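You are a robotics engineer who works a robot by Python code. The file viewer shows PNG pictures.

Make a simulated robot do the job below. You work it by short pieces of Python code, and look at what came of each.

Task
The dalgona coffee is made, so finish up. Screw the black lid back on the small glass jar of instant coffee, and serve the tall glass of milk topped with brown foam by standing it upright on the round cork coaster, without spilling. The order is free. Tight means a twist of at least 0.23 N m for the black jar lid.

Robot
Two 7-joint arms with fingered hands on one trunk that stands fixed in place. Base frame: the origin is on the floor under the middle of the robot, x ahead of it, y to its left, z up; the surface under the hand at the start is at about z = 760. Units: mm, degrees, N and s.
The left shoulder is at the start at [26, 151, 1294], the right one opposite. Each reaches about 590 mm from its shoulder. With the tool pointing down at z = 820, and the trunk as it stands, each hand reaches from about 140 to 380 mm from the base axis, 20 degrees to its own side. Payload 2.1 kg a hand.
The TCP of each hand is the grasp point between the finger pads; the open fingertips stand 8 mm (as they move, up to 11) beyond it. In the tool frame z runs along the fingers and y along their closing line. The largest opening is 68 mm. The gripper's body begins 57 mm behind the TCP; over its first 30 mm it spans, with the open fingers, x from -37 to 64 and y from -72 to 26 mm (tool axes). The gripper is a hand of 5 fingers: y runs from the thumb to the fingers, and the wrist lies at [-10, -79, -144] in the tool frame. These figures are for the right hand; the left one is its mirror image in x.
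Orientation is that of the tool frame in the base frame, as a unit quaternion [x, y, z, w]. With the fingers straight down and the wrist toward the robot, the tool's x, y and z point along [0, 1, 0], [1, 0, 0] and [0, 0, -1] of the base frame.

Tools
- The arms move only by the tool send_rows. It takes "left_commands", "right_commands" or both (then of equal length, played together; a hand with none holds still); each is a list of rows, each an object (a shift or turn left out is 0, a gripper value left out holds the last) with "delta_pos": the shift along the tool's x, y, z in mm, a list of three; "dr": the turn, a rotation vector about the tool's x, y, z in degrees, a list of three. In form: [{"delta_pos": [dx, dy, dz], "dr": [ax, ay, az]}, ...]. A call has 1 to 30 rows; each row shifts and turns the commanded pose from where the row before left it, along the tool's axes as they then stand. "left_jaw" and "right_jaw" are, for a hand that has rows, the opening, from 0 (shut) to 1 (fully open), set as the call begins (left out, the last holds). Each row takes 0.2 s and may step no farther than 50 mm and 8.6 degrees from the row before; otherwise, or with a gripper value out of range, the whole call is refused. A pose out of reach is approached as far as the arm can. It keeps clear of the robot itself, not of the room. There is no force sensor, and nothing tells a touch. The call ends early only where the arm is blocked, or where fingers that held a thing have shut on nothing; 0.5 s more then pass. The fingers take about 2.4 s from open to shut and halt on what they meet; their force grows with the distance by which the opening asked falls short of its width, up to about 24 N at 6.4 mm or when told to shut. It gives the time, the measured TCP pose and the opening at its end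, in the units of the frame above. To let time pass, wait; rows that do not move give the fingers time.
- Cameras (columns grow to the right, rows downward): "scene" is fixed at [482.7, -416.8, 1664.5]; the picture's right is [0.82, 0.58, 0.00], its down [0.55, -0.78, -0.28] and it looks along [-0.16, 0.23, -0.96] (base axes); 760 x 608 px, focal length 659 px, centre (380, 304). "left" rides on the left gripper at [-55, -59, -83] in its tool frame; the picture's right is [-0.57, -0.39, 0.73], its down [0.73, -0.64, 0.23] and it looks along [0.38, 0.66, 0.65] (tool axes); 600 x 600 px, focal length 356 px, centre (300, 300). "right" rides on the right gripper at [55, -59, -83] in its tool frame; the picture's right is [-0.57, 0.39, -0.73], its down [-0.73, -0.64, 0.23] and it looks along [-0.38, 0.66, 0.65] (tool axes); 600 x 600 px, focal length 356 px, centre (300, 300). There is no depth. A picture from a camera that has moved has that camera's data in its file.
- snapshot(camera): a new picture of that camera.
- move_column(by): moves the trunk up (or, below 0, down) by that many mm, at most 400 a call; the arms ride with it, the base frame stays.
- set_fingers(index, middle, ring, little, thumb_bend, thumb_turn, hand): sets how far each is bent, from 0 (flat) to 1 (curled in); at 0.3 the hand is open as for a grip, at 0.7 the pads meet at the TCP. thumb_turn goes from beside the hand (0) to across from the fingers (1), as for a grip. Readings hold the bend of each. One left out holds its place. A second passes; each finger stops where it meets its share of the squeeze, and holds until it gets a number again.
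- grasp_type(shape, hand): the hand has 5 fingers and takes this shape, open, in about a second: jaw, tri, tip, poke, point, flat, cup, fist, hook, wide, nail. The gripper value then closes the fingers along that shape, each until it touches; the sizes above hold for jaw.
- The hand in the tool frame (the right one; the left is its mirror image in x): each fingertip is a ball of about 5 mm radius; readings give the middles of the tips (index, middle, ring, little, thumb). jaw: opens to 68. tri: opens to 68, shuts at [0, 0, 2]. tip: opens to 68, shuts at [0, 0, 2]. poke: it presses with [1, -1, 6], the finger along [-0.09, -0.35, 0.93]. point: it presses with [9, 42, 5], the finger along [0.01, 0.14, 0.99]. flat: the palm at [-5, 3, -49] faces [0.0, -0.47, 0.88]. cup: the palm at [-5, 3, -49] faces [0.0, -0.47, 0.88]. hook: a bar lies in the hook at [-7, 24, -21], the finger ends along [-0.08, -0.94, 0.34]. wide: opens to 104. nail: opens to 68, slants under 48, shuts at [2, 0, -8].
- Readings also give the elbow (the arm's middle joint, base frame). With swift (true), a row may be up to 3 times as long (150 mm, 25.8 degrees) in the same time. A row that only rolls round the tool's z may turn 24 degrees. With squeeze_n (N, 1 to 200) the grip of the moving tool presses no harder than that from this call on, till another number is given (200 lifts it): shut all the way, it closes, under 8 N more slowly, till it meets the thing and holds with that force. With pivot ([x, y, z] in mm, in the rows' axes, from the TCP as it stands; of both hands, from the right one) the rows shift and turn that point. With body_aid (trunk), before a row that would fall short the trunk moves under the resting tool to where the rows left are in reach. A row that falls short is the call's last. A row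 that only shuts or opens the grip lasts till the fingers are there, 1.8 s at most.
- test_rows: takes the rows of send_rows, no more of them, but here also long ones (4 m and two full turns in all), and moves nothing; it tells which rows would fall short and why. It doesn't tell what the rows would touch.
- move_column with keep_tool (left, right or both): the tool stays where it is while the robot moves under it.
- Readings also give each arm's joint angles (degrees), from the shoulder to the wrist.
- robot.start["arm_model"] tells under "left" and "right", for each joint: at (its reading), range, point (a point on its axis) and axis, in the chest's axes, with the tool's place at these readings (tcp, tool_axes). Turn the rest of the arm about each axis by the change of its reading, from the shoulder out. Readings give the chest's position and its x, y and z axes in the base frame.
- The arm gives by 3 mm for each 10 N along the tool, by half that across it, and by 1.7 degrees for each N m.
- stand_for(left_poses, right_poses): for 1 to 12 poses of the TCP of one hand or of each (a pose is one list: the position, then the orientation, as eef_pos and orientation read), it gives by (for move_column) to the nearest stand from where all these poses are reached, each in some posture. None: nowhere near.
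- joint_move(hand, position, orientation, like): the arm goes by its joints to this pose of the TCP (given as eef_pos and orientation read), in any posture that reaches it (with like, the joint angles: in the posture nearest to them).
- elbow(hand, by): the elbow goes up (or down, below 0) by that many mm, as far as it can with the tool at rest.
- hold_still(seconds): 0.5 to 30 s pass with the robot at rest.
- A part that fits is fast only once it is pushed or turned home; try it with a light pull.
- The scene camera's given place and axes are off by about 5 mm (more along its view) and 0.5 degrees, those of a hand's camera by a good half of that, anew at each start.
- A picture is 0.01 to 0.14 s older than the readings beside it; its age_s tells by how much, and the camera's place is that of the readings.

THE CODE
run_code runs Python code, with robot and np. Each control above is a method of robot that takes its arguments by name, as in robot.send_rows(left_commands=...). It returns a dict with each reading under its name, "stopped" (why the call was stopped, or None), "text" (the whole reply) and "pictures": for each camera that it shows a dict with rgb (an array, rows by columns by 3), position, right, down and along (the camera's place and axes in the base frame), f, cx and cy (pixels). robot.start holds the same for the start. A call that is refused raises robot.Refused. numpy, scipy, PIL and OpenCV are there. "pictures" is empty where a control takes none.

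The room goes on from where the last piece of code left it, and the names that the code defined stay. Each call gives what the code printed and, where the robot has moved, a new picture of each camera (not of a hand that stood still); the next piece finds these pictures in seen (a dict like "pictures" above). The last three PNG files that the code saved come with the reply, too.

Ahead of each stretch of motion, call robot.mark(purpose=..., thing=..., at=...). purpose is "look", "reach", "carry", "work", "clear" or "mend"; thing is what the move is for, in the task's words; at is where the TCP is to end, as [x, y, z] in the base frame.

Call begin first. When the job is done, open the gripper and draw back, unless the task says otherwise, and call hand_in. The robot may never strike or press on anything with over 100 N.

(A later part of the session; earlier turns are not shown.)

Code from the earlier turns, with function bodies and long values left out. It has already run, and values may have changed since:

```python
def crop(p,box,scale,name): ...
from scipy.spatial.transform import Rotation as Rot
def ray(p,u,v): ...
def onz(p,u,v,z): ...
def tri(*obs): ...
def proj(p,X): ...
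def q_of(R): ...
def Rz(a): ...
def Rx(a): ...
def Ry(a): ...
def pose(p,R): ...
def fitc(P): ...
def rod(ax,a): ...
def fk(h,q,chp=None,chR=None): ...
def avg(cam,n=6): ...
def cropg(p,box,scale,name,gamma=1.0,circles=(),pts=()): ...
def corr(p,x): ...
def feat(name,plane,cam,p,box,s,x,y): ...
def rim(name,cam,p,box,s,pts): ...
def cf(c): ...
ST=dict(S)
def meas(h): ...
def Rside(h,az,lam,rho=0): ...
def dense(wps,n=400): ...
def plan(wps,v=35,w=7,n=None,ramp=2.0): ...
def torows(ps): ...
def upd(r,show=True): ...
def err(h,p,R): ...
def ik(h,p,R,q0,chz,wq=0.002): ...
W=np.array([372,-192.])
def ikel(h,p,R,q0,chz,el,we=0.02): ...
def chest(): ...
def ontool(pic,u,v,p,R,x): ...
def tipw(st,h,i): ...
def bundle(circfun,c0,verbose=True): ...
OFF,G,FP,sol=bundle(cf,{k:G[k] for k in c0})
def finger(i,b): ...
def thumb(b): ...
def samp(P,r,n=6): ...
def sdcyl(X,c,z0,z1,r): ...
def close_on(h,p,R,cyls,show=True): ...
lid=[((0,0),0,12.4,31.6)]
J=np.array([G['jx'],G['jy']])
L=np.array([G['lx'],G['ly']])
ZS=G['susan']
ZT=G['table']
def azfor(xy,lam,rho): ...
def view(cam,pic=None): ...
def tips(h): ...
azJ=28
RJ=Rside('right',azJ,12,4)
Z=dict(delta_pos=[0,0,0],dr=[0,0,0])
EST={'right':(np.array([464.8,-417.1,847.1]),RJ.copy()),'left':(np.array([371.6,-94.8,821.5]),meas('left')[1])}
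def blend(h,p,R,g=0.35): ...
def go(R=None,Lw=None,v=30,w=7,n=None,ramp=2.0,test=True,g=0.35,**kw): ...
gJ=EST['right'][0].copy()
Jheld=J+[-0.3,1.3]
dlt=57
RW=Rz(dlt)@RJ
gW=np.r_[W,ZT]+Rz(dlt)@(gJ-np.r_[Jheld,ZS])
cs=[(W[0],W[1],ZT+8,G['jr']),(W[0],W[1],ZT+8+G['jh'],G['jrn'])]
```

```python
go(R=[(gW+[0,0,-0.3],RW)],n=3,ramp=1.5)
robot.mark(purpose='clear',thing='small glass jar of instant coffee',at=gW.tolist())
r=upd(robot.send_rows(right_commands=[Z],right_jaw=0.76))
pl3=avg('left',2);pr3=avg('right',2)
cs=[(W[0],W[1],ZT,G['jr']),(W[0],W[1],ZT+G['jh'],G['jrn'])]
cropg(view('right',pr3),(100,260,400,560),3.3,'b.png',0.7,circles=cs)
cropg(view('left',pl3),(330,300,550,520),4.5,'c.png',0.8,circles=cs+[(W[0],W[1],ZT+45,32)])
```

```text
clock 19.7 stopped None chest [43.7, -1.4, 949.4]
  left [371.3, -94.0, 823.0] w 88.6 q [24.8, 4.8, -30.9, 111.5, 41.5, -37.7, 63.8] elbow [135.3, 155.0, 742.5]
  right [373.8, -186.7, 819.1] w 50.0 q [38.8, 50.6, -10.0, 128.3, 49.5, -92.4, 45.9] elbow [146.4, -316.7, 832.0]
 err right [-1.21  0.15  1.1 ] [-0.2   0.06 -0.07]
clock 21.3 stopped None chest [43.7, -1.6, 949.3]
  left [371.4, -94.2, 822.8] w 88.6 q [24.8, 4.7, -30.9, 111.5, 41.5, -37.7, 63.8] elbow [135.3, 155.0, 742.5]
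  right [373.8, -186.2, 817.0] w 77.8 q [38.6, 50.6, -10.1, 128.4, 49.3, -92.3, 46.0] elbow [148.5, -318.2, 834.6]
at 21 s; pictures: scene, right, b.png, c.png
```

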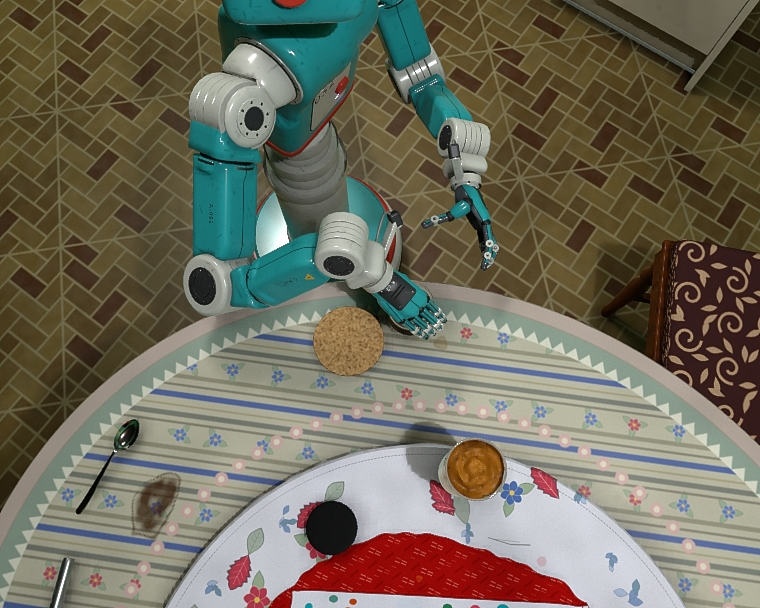

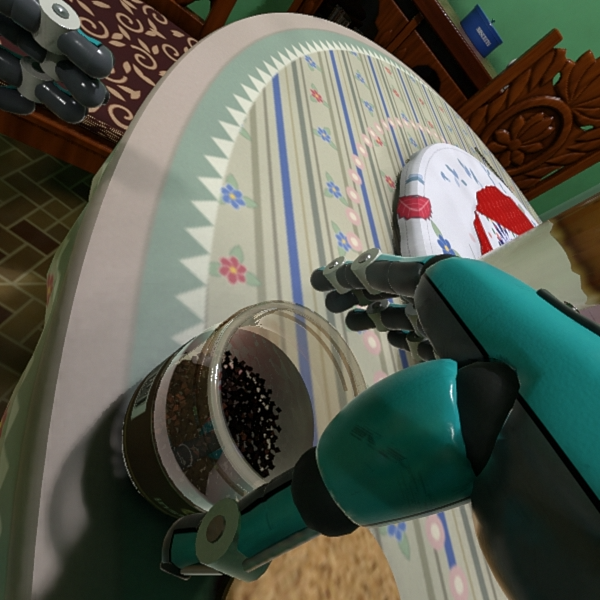

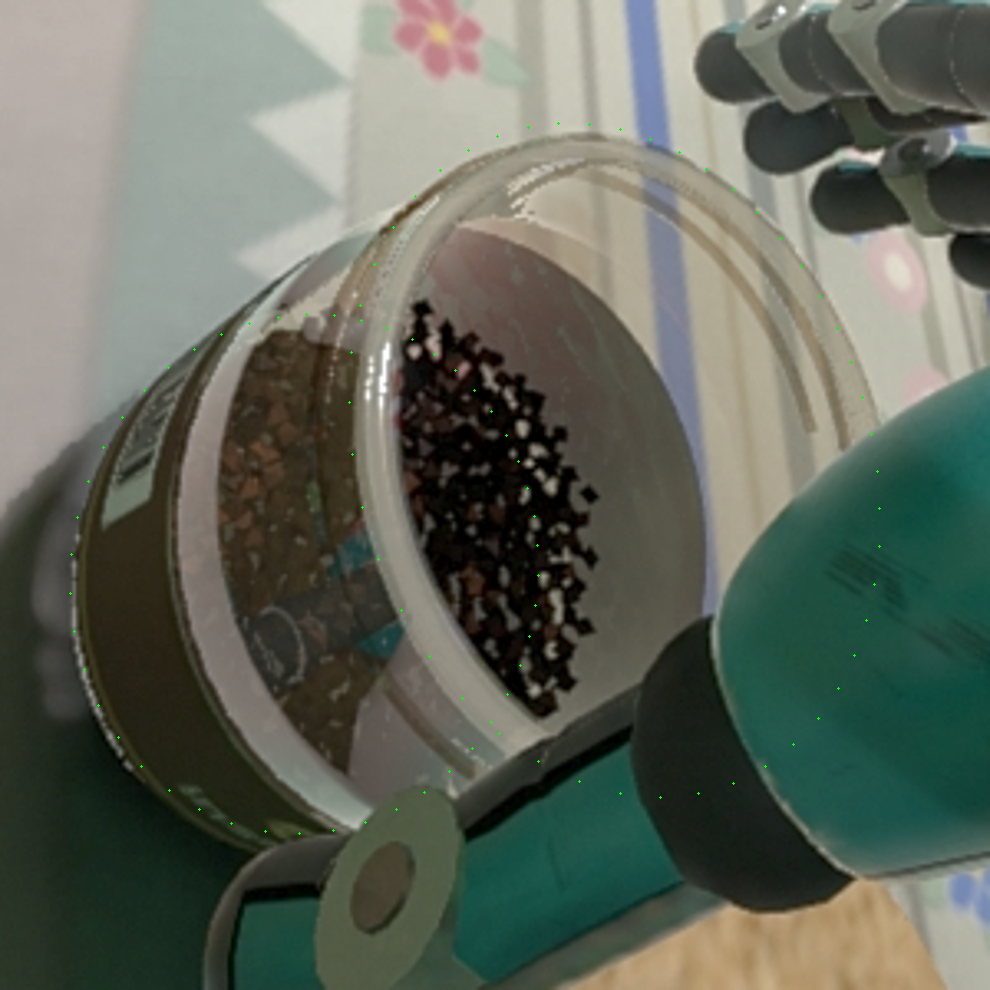

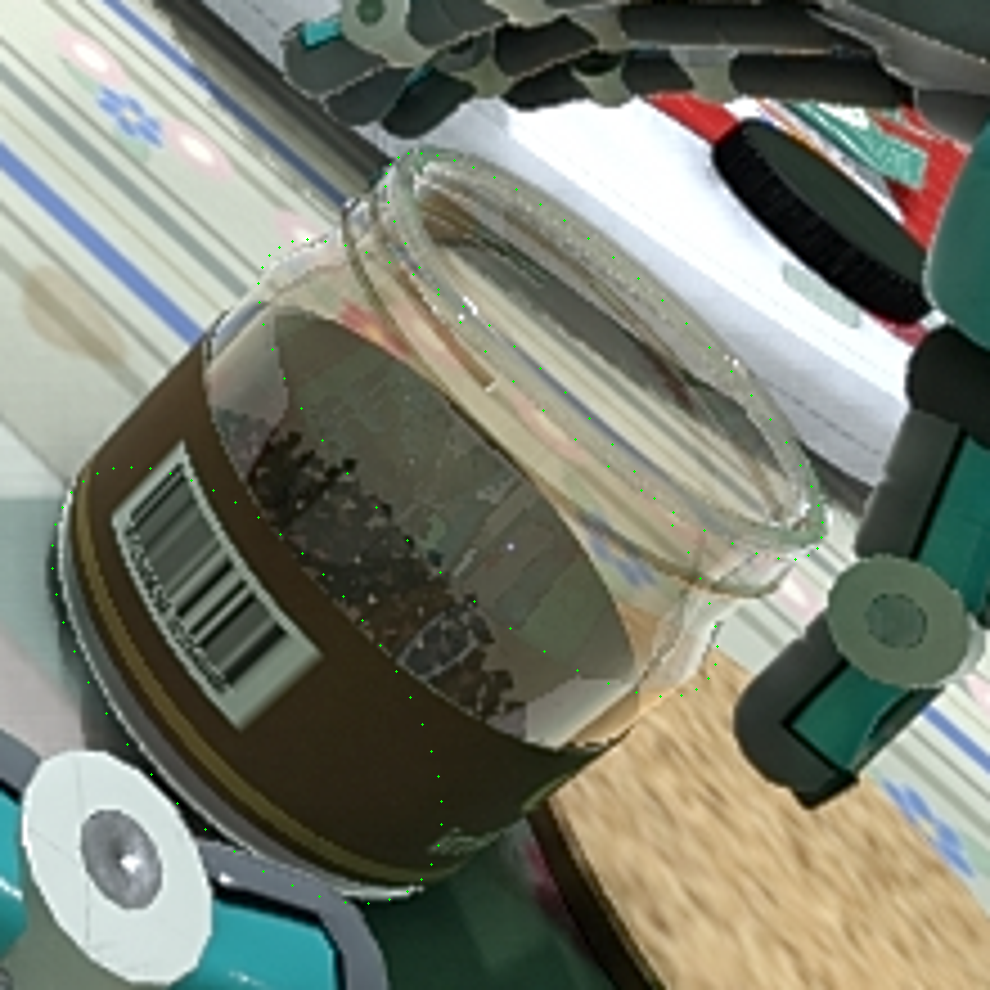

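```python
W=np.array([371.3,-192.3])
EST['left']=(np.array([371.5,-94.5,822.2]),EST['left'][1]);blend('right',*EST['right'])
RL=Rside('left',-90,85,5);gL=np.r_[W+[-3,-3],ZT+35]
close_on('left',gL-np.r_[W,ZT],RL,[((0,0),0,46,31.5),((0,0),0,64,28.8)])
azL=19;RLid=Rside('right',azL,19,3.5);gLid=np.r_[L,ZS]+Rz(azL)@[4,-1,10]
close_on('right',gLid-np.r_[L,ZS],RLid,lid)
print(np.linalg.norm(gLid+RLid@[-10,-79,-144]-[62.6,-151.3,947]))
p0,R0=EST['right']
wp=[(p0+[0,-2,24],R0),(p0+[5,-60,42],Rz(-12)@R0),(gLid+[-18,-0+45,48],Rz(10)@RLid),(gLid+[0,0,20],RLid)]
go(R=wp+[(gLid,RLid)],v=38,test='only')
a=plan([EST['right']]+wp,v=38,ramp=2.5);N=len(a)-1
b=plan([EST['left'],(gL+[-2,42,6],RL),(gL,RL)],n=N-4,ramp=3)
print(N,robot.test_rows(right_commands=torows(a),left_commands=[Z]*4+torows(b))['text'])
```

```text
I b0.28 link1.7 az13 h44.4 low37.4 | M b0.30 link2.5 az-1 h31.6 low26.2 | R b0.31 link2.8 az-2 h20.4 low15.1 | L b0.31 link2.8 az19 h11.3 low3.6 | T b0.26 link2.3 az145 h34.7 low26.1
I b0.32 link2.8 az-58 h11.6 low6.6 | M b0.32 link2.8 az-74 h6.9 low1.9 | R b0.34 link2.8 az-92 h5.4 low0.4 | L b0.40 link2.8 az-117 h13.2 low8.2 | T b0.27 link3.3 az107 h15.0 low1.8
414.9351136733041
13 rows: every row is in reach
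right fingertips at the last pose, as now bent (base frame): [[478.0, -524.0, 803.0], [468.0, -527.0, 800.0], [457.0, -531.0, 798.0], [443.0, -533.0, 806.0], [445.0, -441.0, 797.0]]
13 every row is in reach
left fingertips at the last pose, as now bent (base frame): [[417.0, -192.0, 803.0], [419.0, -192.0, 792.0], [419.0, -188.0, 781.0], [417.0, -174.0, 772.0], [320.0, -192.0, 790.0]]
right fingertips at the last pose, as now bent (base frame): [[477.0, -524.0, 823.0], [467.0, -527.0, 820.0], [457.0, -531.0, 818.0], [442.0, -533.0, 826.0], [444.0, -441.0, 817.0]]
at 21 s; pictures: scene
```

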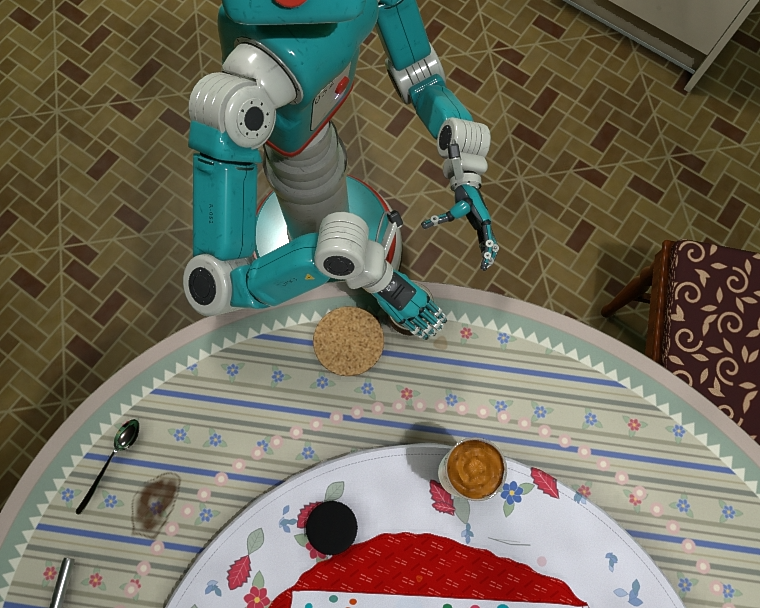

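```python
robot.mark(purpose='reach',thing='black lid (right hand), jar of instant coffee (left hand)',at=gLid.tolist())
r=upd(robot.send_rows(right_commands=torows(a),left_commands=[Z]*4+torows(b),right_jaw=0.79))
err('right',*wp[-1]);err('left',gL,RL);blend('right',*wp[-1],g=.5);blend('left',gL,RL,g=.5)
cs=[(W[0],W[1],ZT,G['jr']),(W[0],W[1],ZT+G['jh'],G['jrn'])]
P4={k:avg(k,2) for k in ('scene','right','left')}
cropg(view('scene',P4['scene']),(340,220,480,360),7,'a.png',0.8,circles=cs[1:],pts=tips('left'))
cropg(view('right',P4['right']),(100,240,420,600),2.8,'b.png',0.6,circles=[cf(G)['lidtop'],cf(G)['lidbot']])
cropg(view('left',P4['left']),(170,220,520,570),2.8,'c.png',0.8,circles=cs)
```

```text
clock 24.5 stopped None chest [45.0, -2.3, 948.6]
  left [369.6, -194.3, 795.4] w 88.6 q [32.4, -7.6, -47.7, 87.6, 18.2, -18.8, 77.0] elbow [154.4, 104.4, 752.2]
  right [461.3, -484.5, 818.2] w 82.5 q [77.4, 47.6, -14.8, 38.0, 17.9, -65.3, 47.9] elbow [211.0, -310.8, 908.5]
 err right [ 1.45 -0.82 -0.06] [0.15 0.11 0.05]
 err left [1.3  1.   0.93] [-0.01  0.01 -0.05]
at 25 s; pictures: scene, right, left, a.png, b.png, c.png
```

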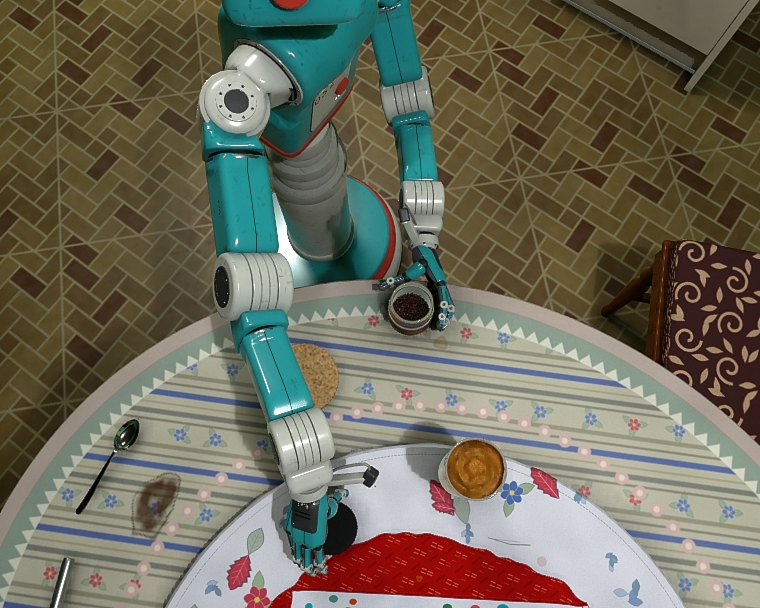

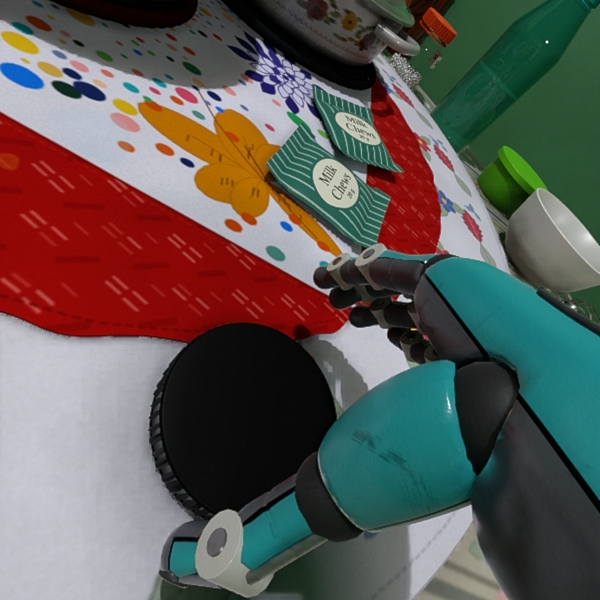

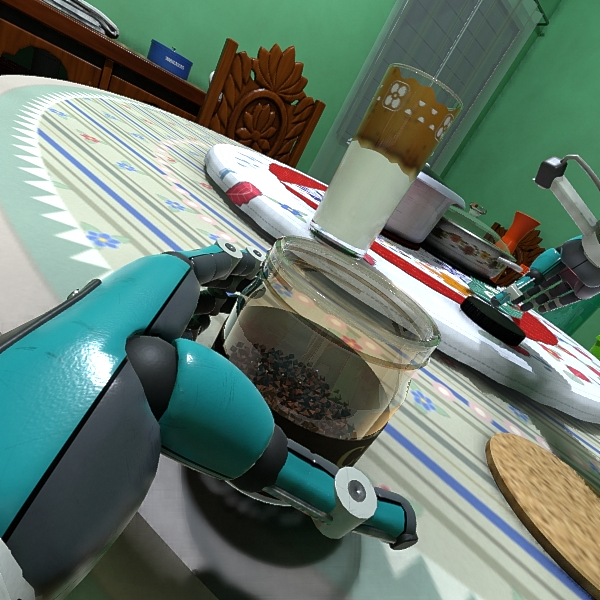

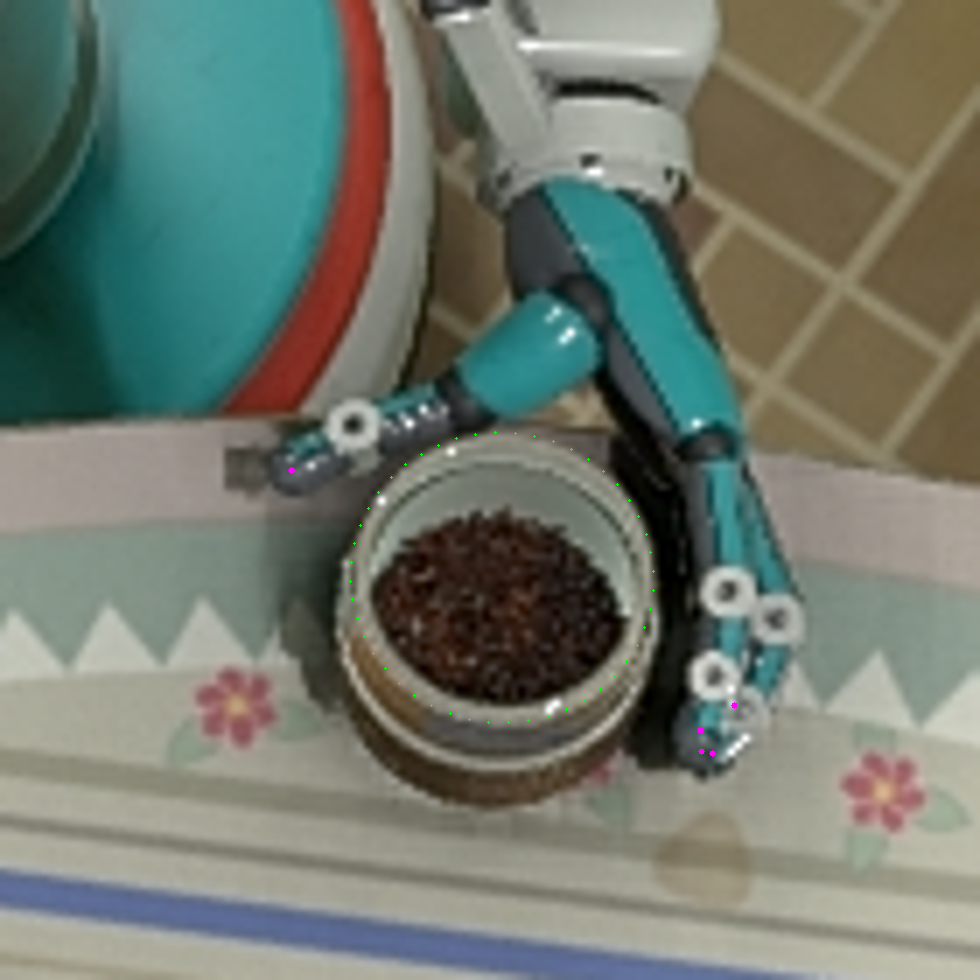

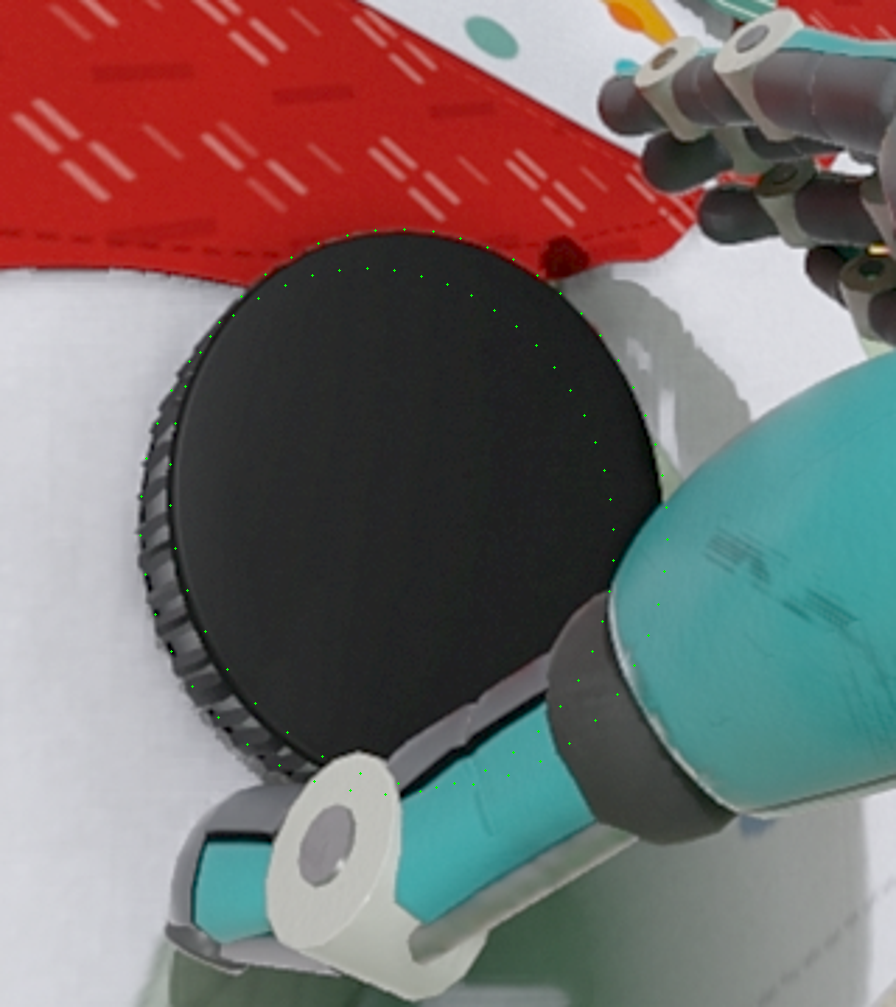

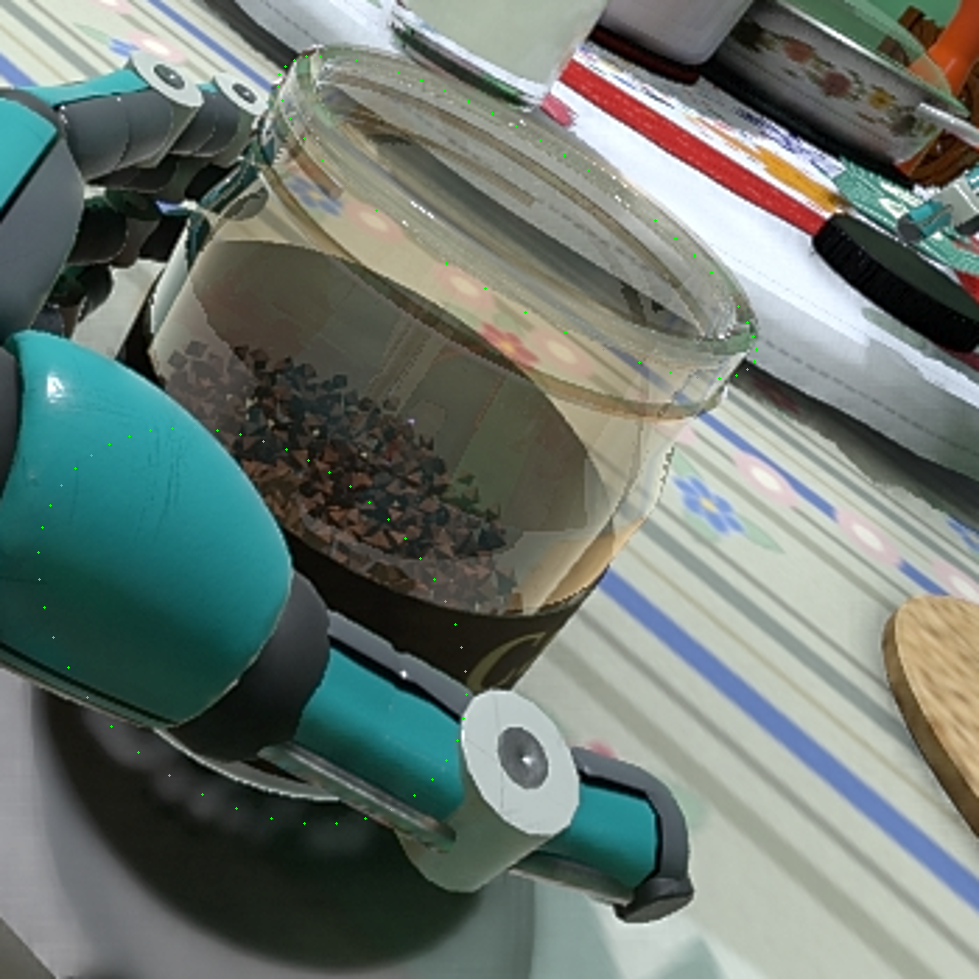

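```python
print('coaster now about',onz(view('scene',P4['scene']),303,378,765))
a=plan([EST['right'],(gLid,RLid)],n=5)
r=upd(robot.send_rows(right_commands=torows(a),left_commands=[Z]*5,left_jaw=0.35,squeeze_n=200))
err('right',gLid,RLid);blend('right',gLid,RLid)
print(ST['left_bend'],ST['left_fingertips'])
cropg(view('scene'),(340,220,480,360),7,'a.png',0.8,circles=cs[1:],pts=tips('left'))
cropg(view('right'),(100,240,420,600),2.8,'b.png',0.6,circles=[cf(G)['lidtop'],cf(G)['lidbot']])
cropg(view('left'),(440,250,580,370),7,'c.png',0.7,circles=[cf(G)['lidtop'],cf(G)['lidbot']])
```

```text
coaster now about [ 304.1  -353.56  765.  ]
clock 26.0 stopped None chest [45.1, -2.3, 948.6]
  left [369.9, -194.1, 795.4] w 56.6 q [32.5, -7.6, -47.7, 87.6, 18.3, -18.7, 77.0] elbow [154.4, 104.4, 752.2]
  right [459.5, -484.1, 799.3] w 82.5 q [73.4, 47.5, -13.9, 38.5, 18.5, -62.7, 49.2] elbow [204.5, -306.1, 900.2]
 err right [-0.35 -0.42  1.04] [-0.    0.19  0.16]
[0.4, 0.4, 0.41, 0.44, 0.35, 0.97] [[-4.0, 30.2, 3.6], [8.1, 29.9, 1.7], [17.7, 29.8, 0.0], [27.9, 28.7, -8.1], [-1.4, -32.8, 1.5]]
at 26 s; pictures: scene, right, left, a.png, b.png, c.png
```

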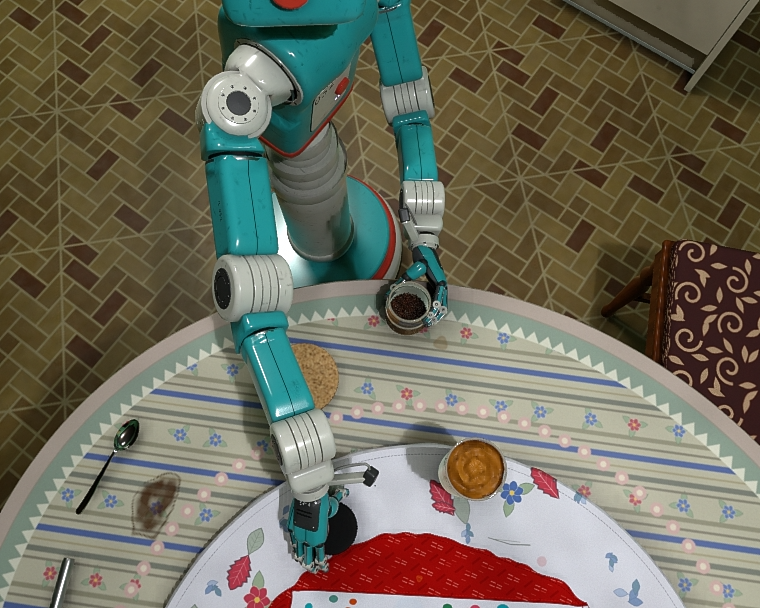

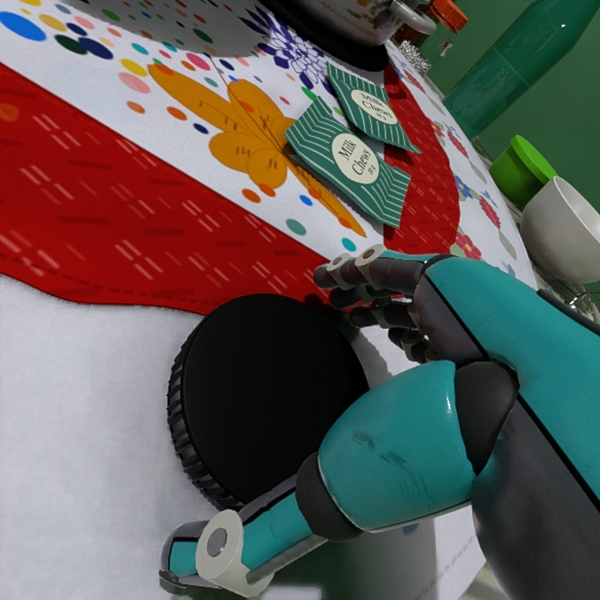

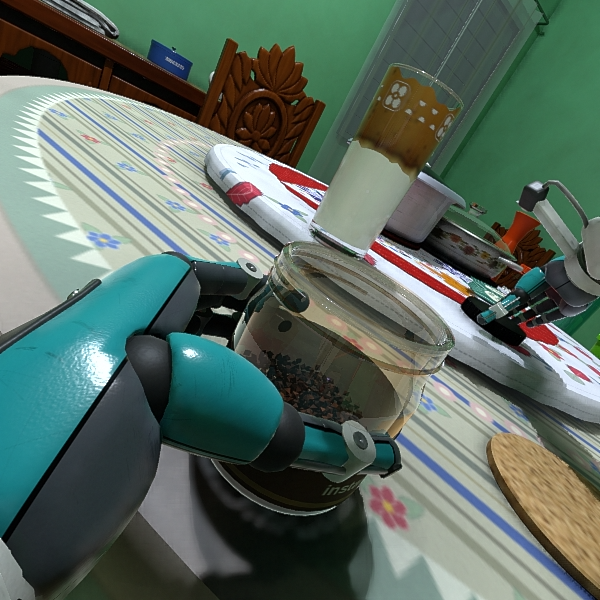

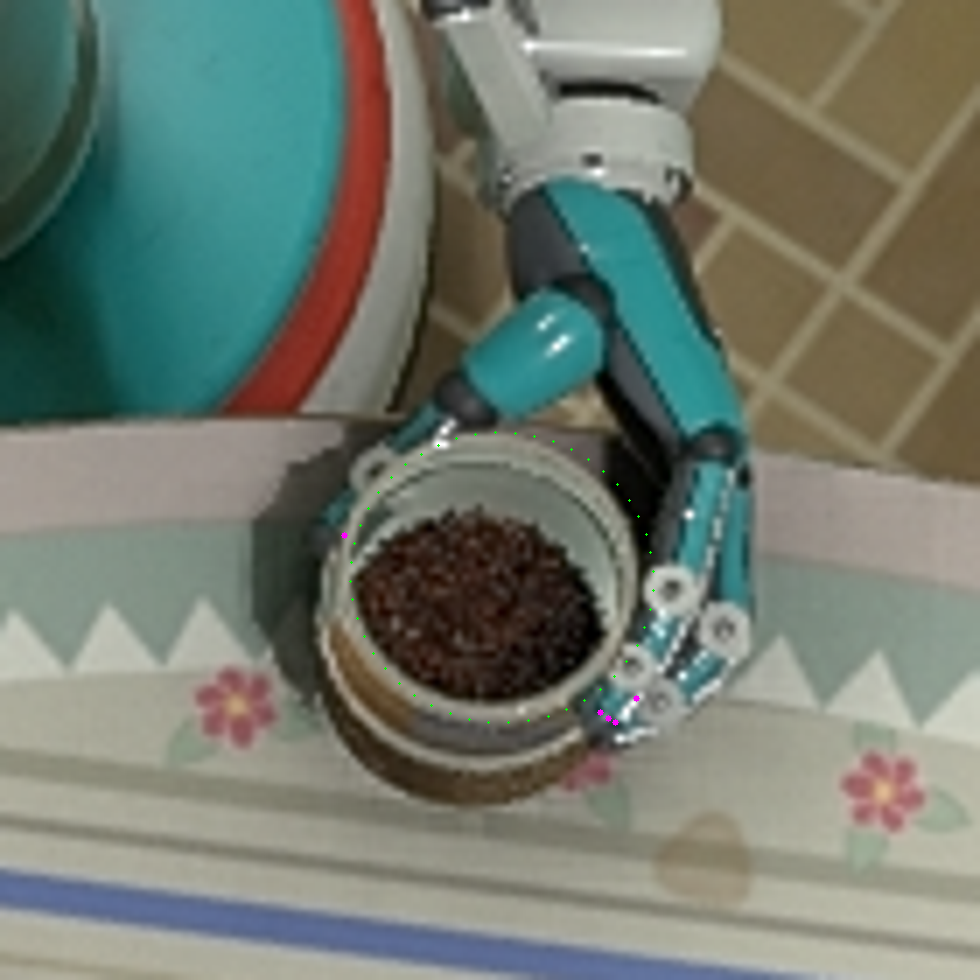

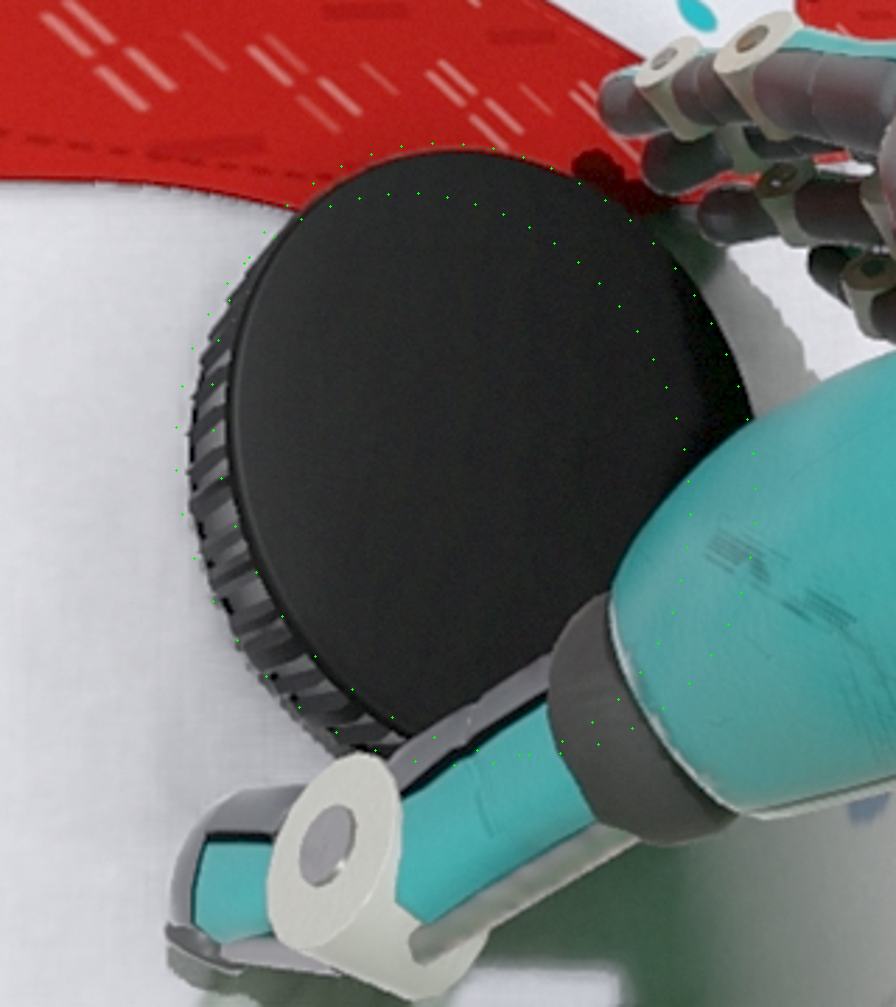

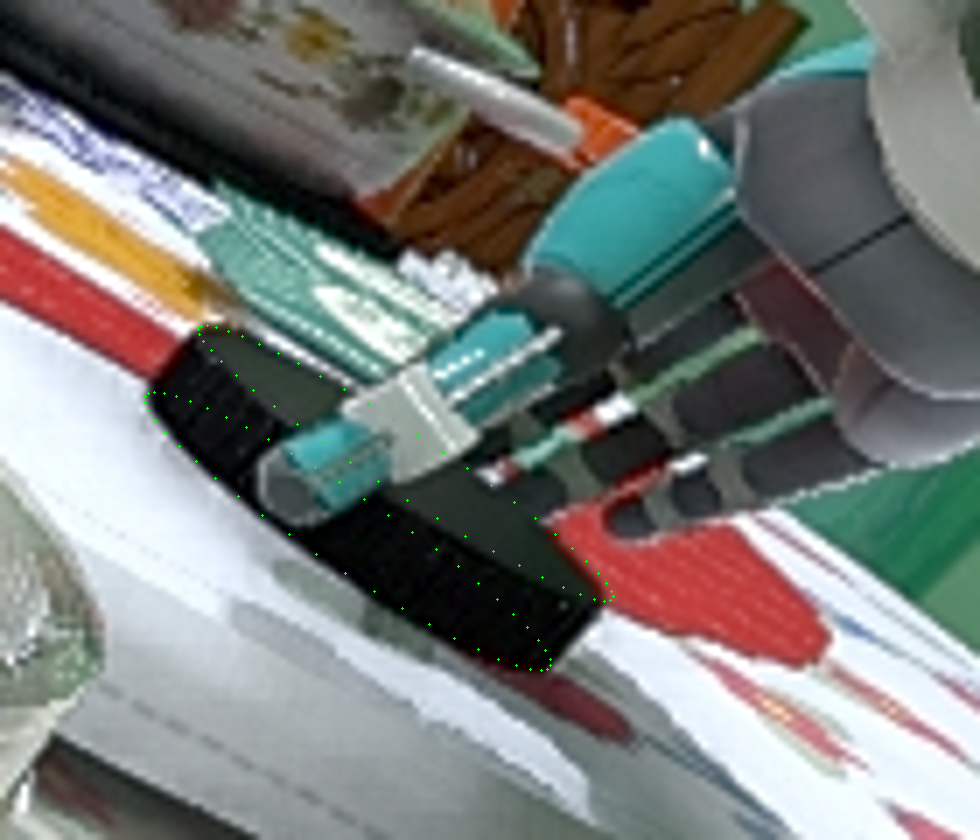

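```python
pLid0=seen['right']
r=upd(robot.send_rows(right_commands=[Z],right_jaw=0.4,squeeze_n=10))
blend('right',*EST['right'])
print(ST['right_bend'],ST['right_fingertips'])
pLid1=avg('right',2)
cropg(view('right',pLid1),(100,240,420,600),2.8,'b.png',0.6,circles=[cf(G)['lidtop'],cf(G)['lidbot']])
cropg(view('left'),(440,250,580,370),7,'c.png',0.7,circles=[cf(G)['lidtop'],cf(G)['lidbot']])
```

```text
clock 28.3 stopped None chest [44.5, -2.3, 948.6]
  left [369.6, -194.4, 795.5] w 56.2 q [32.5, -7.7, -47.6, 87.6, 18.2, -19.0, 77.0] elbow [154.4, 104.4, 752.2]
  right [458.3, -482.3, 800.1] w 59.6 q [71.8, 48.0, -13.4, 41.0, 18.9, -64.0, 49.9] elbow [202.7, -308.5, 897.5]
[0.41, 0.4, 0.42, 0.5, 0.33, 0.97] [[3.1, 29.4, 2.7], [-6.3, 30.0, 1.9], [-18.1, 29.0, -0.3], [-27.9, 23.4, -7.5], [1.1, -38.5, 1.2]]
at 28 s; pictures: scene, right, b.png, c.png
```

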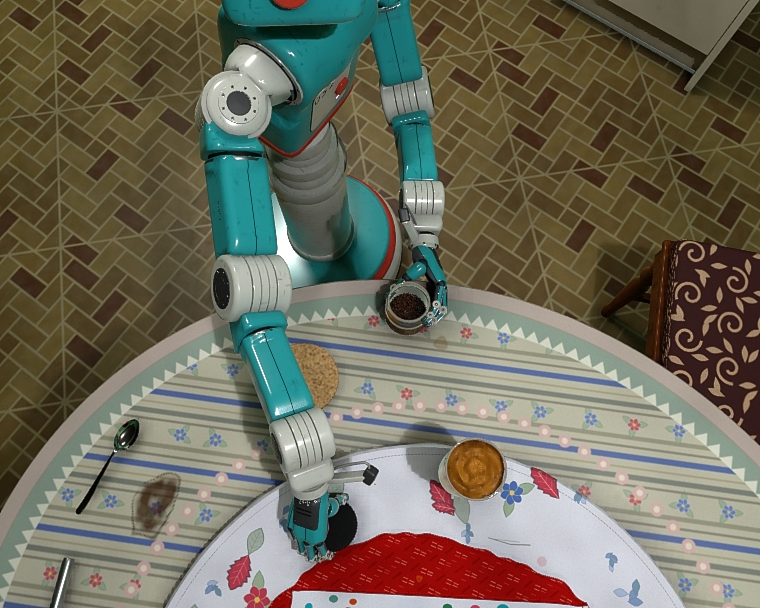

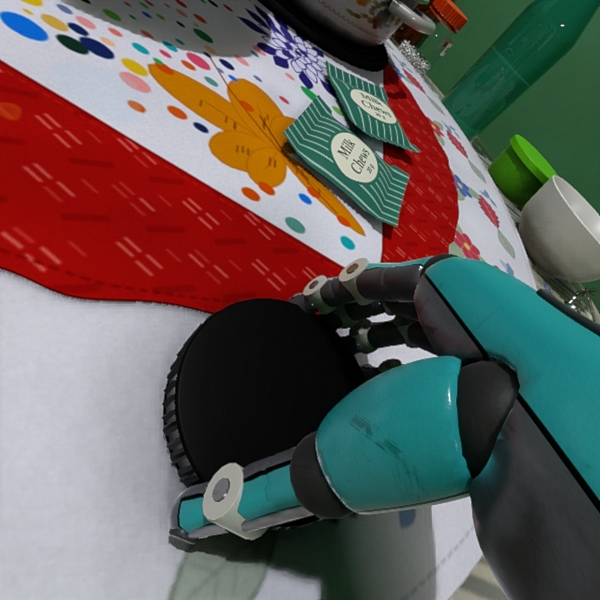

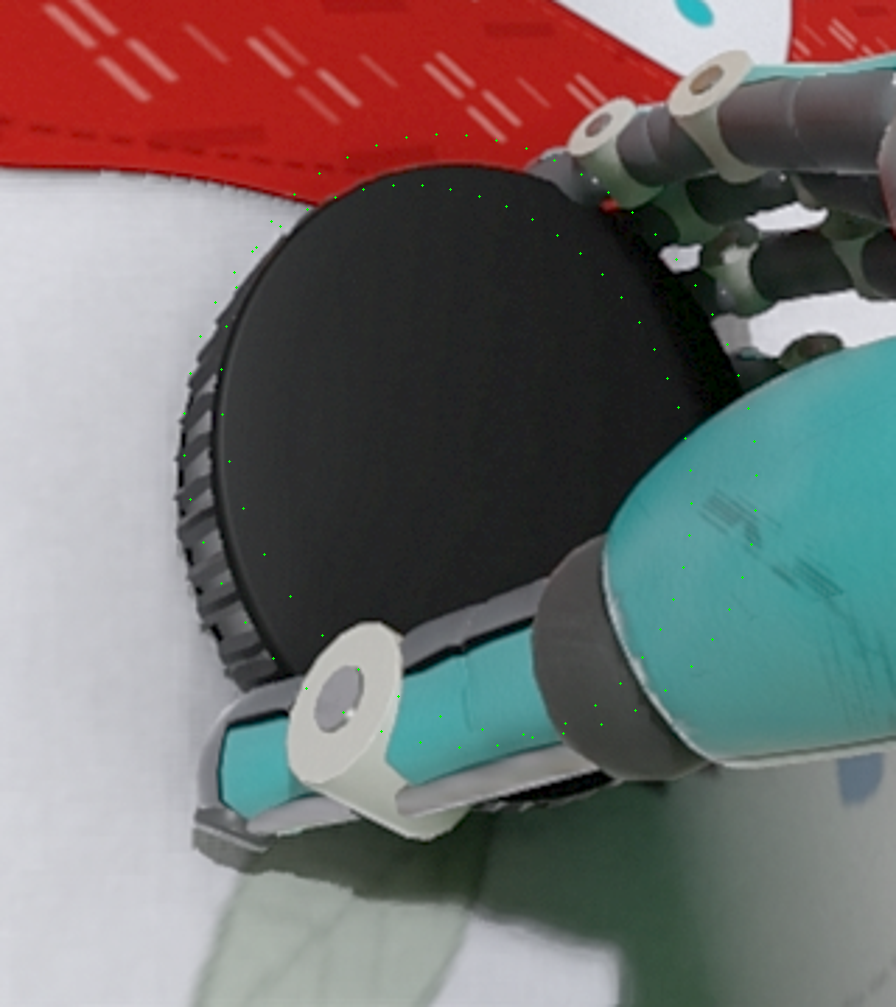

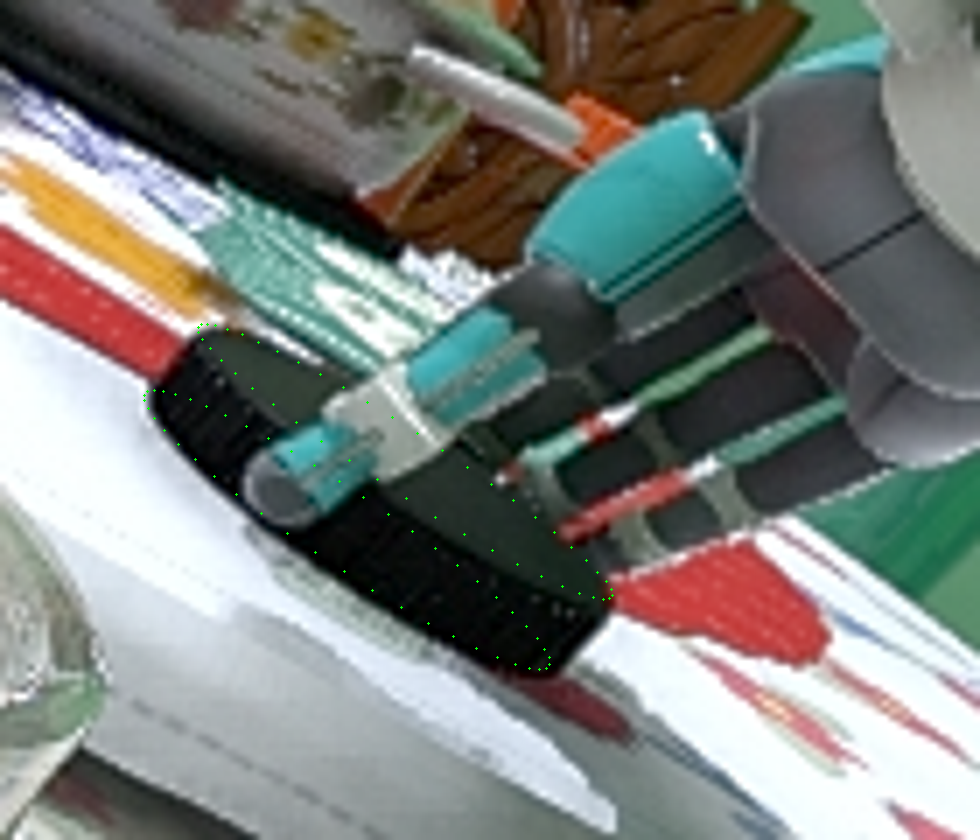

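```python
P5={k:avg(k,2) for k in ('scene','left')}
s5,l5=view('scene',P5['scene']),view('left',P5['left'])
print('left PIP',tri((s5,340+671/7,220+587/7),(l5,250,269)))
W=np.array([368.7,-193.8])
cs=[(W[0],W[1],ZT,G['jr']),(W[0],W[1],ZT+G['jh']-1,G['jrn'])]
cropg(s5,(370,265,450,345),12,'a.png',0.8,circles=cs)
cropg(l5,(190,220,500,530),3.2,'b.png',0.8,circles=cs)
p0,R0=EST['right']
offL=np.r_[Rz(-azL)@np.r_[p0[:2]-(L+[-1.5,4]),0]];print(offL)
def overjar(az,z): return (np.r_[W,z]+Rz(az)@offL,Rz(az-azL)@R0)
for az0 in (150,165,180,195):
    wp=[(p0+[-3,3,20],R0),(p0+[-35,110,60],Rz(45)@R0),overjar(az0-25,860),overjar(az0,845)]
    rows=torows(plan([EST['right']]+wp,v=100,w=20,ramp=.5))
    rows+=torows([overjar(az0,845)]+[overjar(a_,825) for a_ in np.arange(az0,-40,-15)])
    print(az0,len(rows),len(np.arange(az0,-40,-15)),robot.test_rows(right_commands=rows)['text'])
```

```text
left PIP (array([ 397.33, -171.64,  810.03]), [0.18808135604990334, 0.18808135604984738])
[ 3.65 -4.7   0.  ]
150 21 13 right hand would fall short: row 20, 21 (row 20: joint 6, 7 at its end (1 is at the shoulder); short by 1.0 mm and 4.0 degrees; another posture of the arm reaches the last pose; with body_aid the robot looks for a place from which the rows are in reach)
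right fingertips at the last pose, as now bent (base frame): [[359.0, -227.0, 823.0], [350.0, -222.0, 821.0], [340.0, -216.0, 819.0], [333.0, -205.0, 823.0], [390.0, -166.0, 820.0]]
165 23 14 right hand would fall short: row 22, 23 (row 22: joint 6, 7 at its end (1 is at the shoulder); short by 1.0 mm and 4.0 degrees; another posture of the arm reaches the last pose; with body_aid the robot looks for a place from which the rows are in reach)
right fingertips at the last pose, as now bent (base frame): [[359.0, -227.0, 823.0], [350.0, -222.0, 821.0], [340.0, -216.0, 819.0], [333.0, -205.0, 823.0], [390.0, -166.0, 820.0]]
180 24 15 right hand would fall short: row 23, 24 (row 23: joint 6, 7 at its end (1 is at the shoulder); short by 1.0 mm and 4.0 degrees; another posture of the arm reaches the last pose; with body_aid the robot looks for a place from which the rows are in reach)
right fingertips at the last pose, as now bent (base frame): [[359.0, -227.0, 823.0], [349.0, -222.0, 820.0], [340.0, -216.0, 819.0], [333.0, -204.0, 823.0], [390.0, -166.0, 820.0]]
195 26 16 right hand would fall short: row 25, 26 (row 25: joint 6, 7 at its end (1 is at the shoulder); short by 1.0 mm and 4.0 degrees; another posture of the arm reaches the last pose; with body_aid the robot looks for a place from which the rows are in reach)
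right fingertips at the last pose, as now bent (base frame): [[359.0, -227.0, 823.0], [349.0, -222.0, 820.0], [340.0, -216.0, 819.0], [333.0, -205.0, 823.0], [390.0, -166.0, 820.0]]
at 28 s; pictures: scene, a.png, b.png
```

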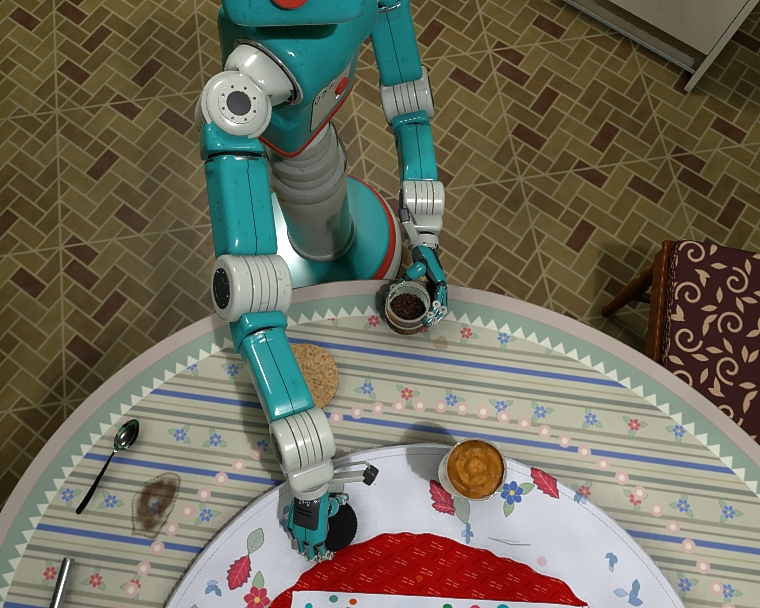

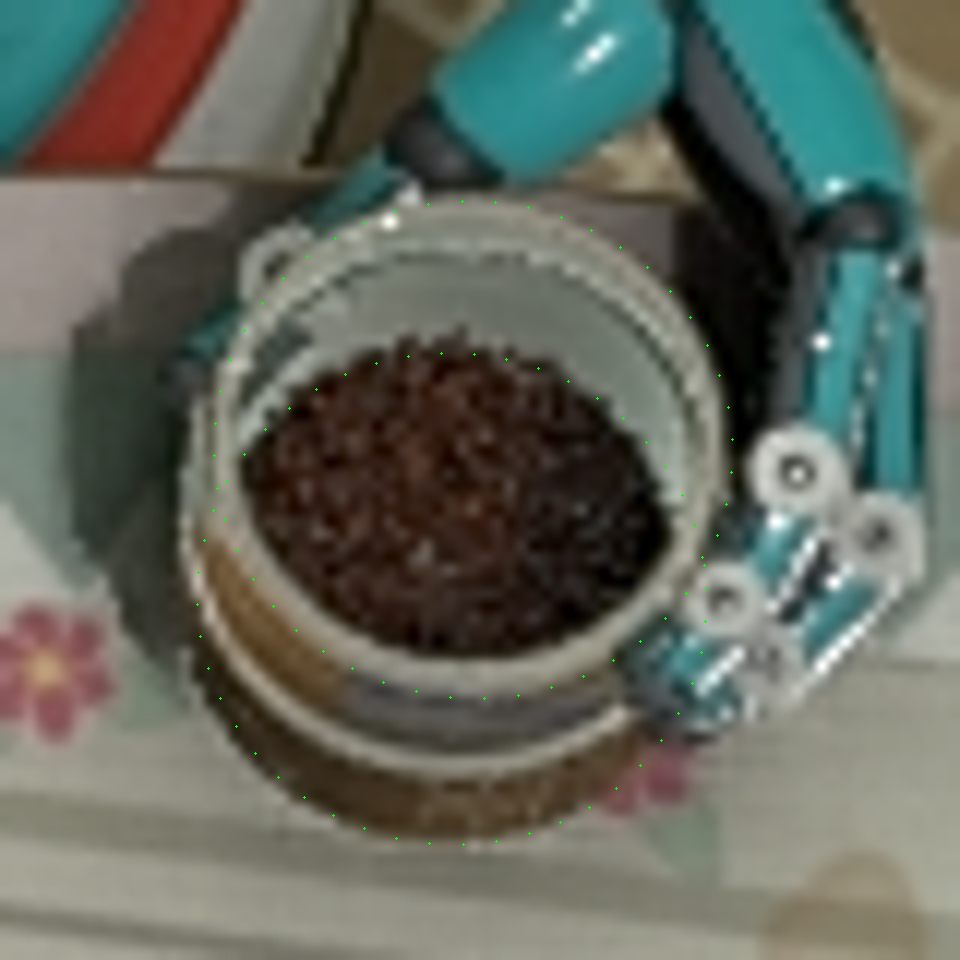

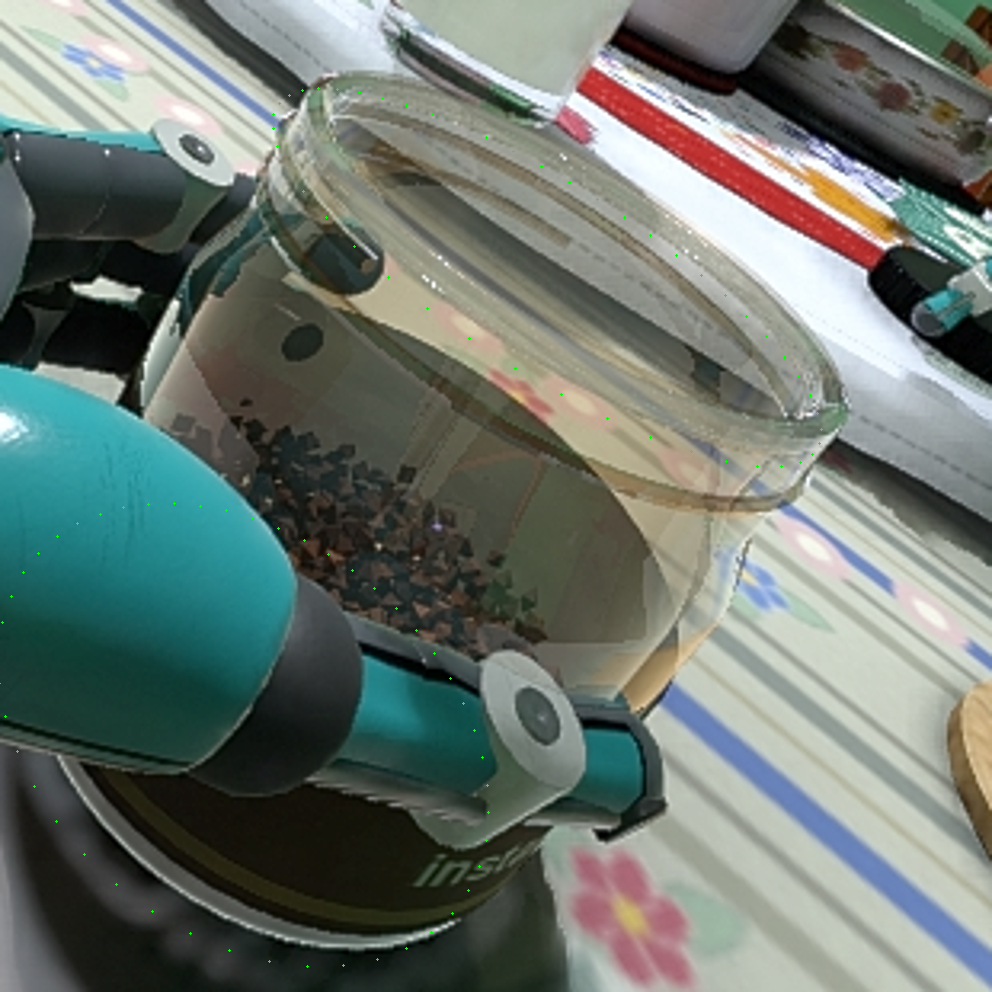

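```python
az0=195
zHover=ZT+G['jh']+11+9   # lid's lower edge about 9 mm over the rim
wp=[(p0+[-3,4,20],Rz(2)@R0),(p0+[-35,100,52],Rz(50)@R0),(overjar(az0-25,856)[0]+[4,-16,0],overjar(az0-25,856)[1]),overjar(az0,zHover)]
robot.mark(purpose='carry',thing='black lid',at=overjar(az0,826)[0].tolist())
go(R=wp,v=22,w=8,ramp=2)
P6={k:avg(k,2) for k in ('scene','right','left')}
cs=[(W[0],W[1],ZT+G['jh'],G['jrn']),(W[0],W[1],zHover-11,G['lr']),(W[0],W[1],zHover-11+G['lh'],G['lr'])]
cropg(view('scene',P6['scene']),(360,250,460,350),10,'a.png',0.7,circles=cs)
cropg(view('right',P6['right']),(100,240,420,600),2.8,'b.png',0.6,circles=cs+[(W[0],W[1],ZT,G['jr'])])
cropg(view('left',P6['left']),(220,140,540,460),3.2,'c.png',0.7,circles=cs)
```

```text
clock 33.8 stopped None chest [44.7, -1.2, 948.4]
  left [369.8, -194.2, 795.5] w 56.1 q [32.4, -7.8, -47.6, 87.6, 18.1, -19.0, 76.9] elbow [154.4, 104.4, 752.2]
  right [364.2, -189.7, 842.5] w 59.1 q [92.6, 41.7, -65.4, 58.1, 119.4, -115.7, -69.9] elbow [237.9, -280.2, 933.8]
 err right [ 0.25  0.5  -0.95] [-0.12 -0.   -0.22]
at 34 s; pictures: scene, right, a.png, b.png, c.png
```

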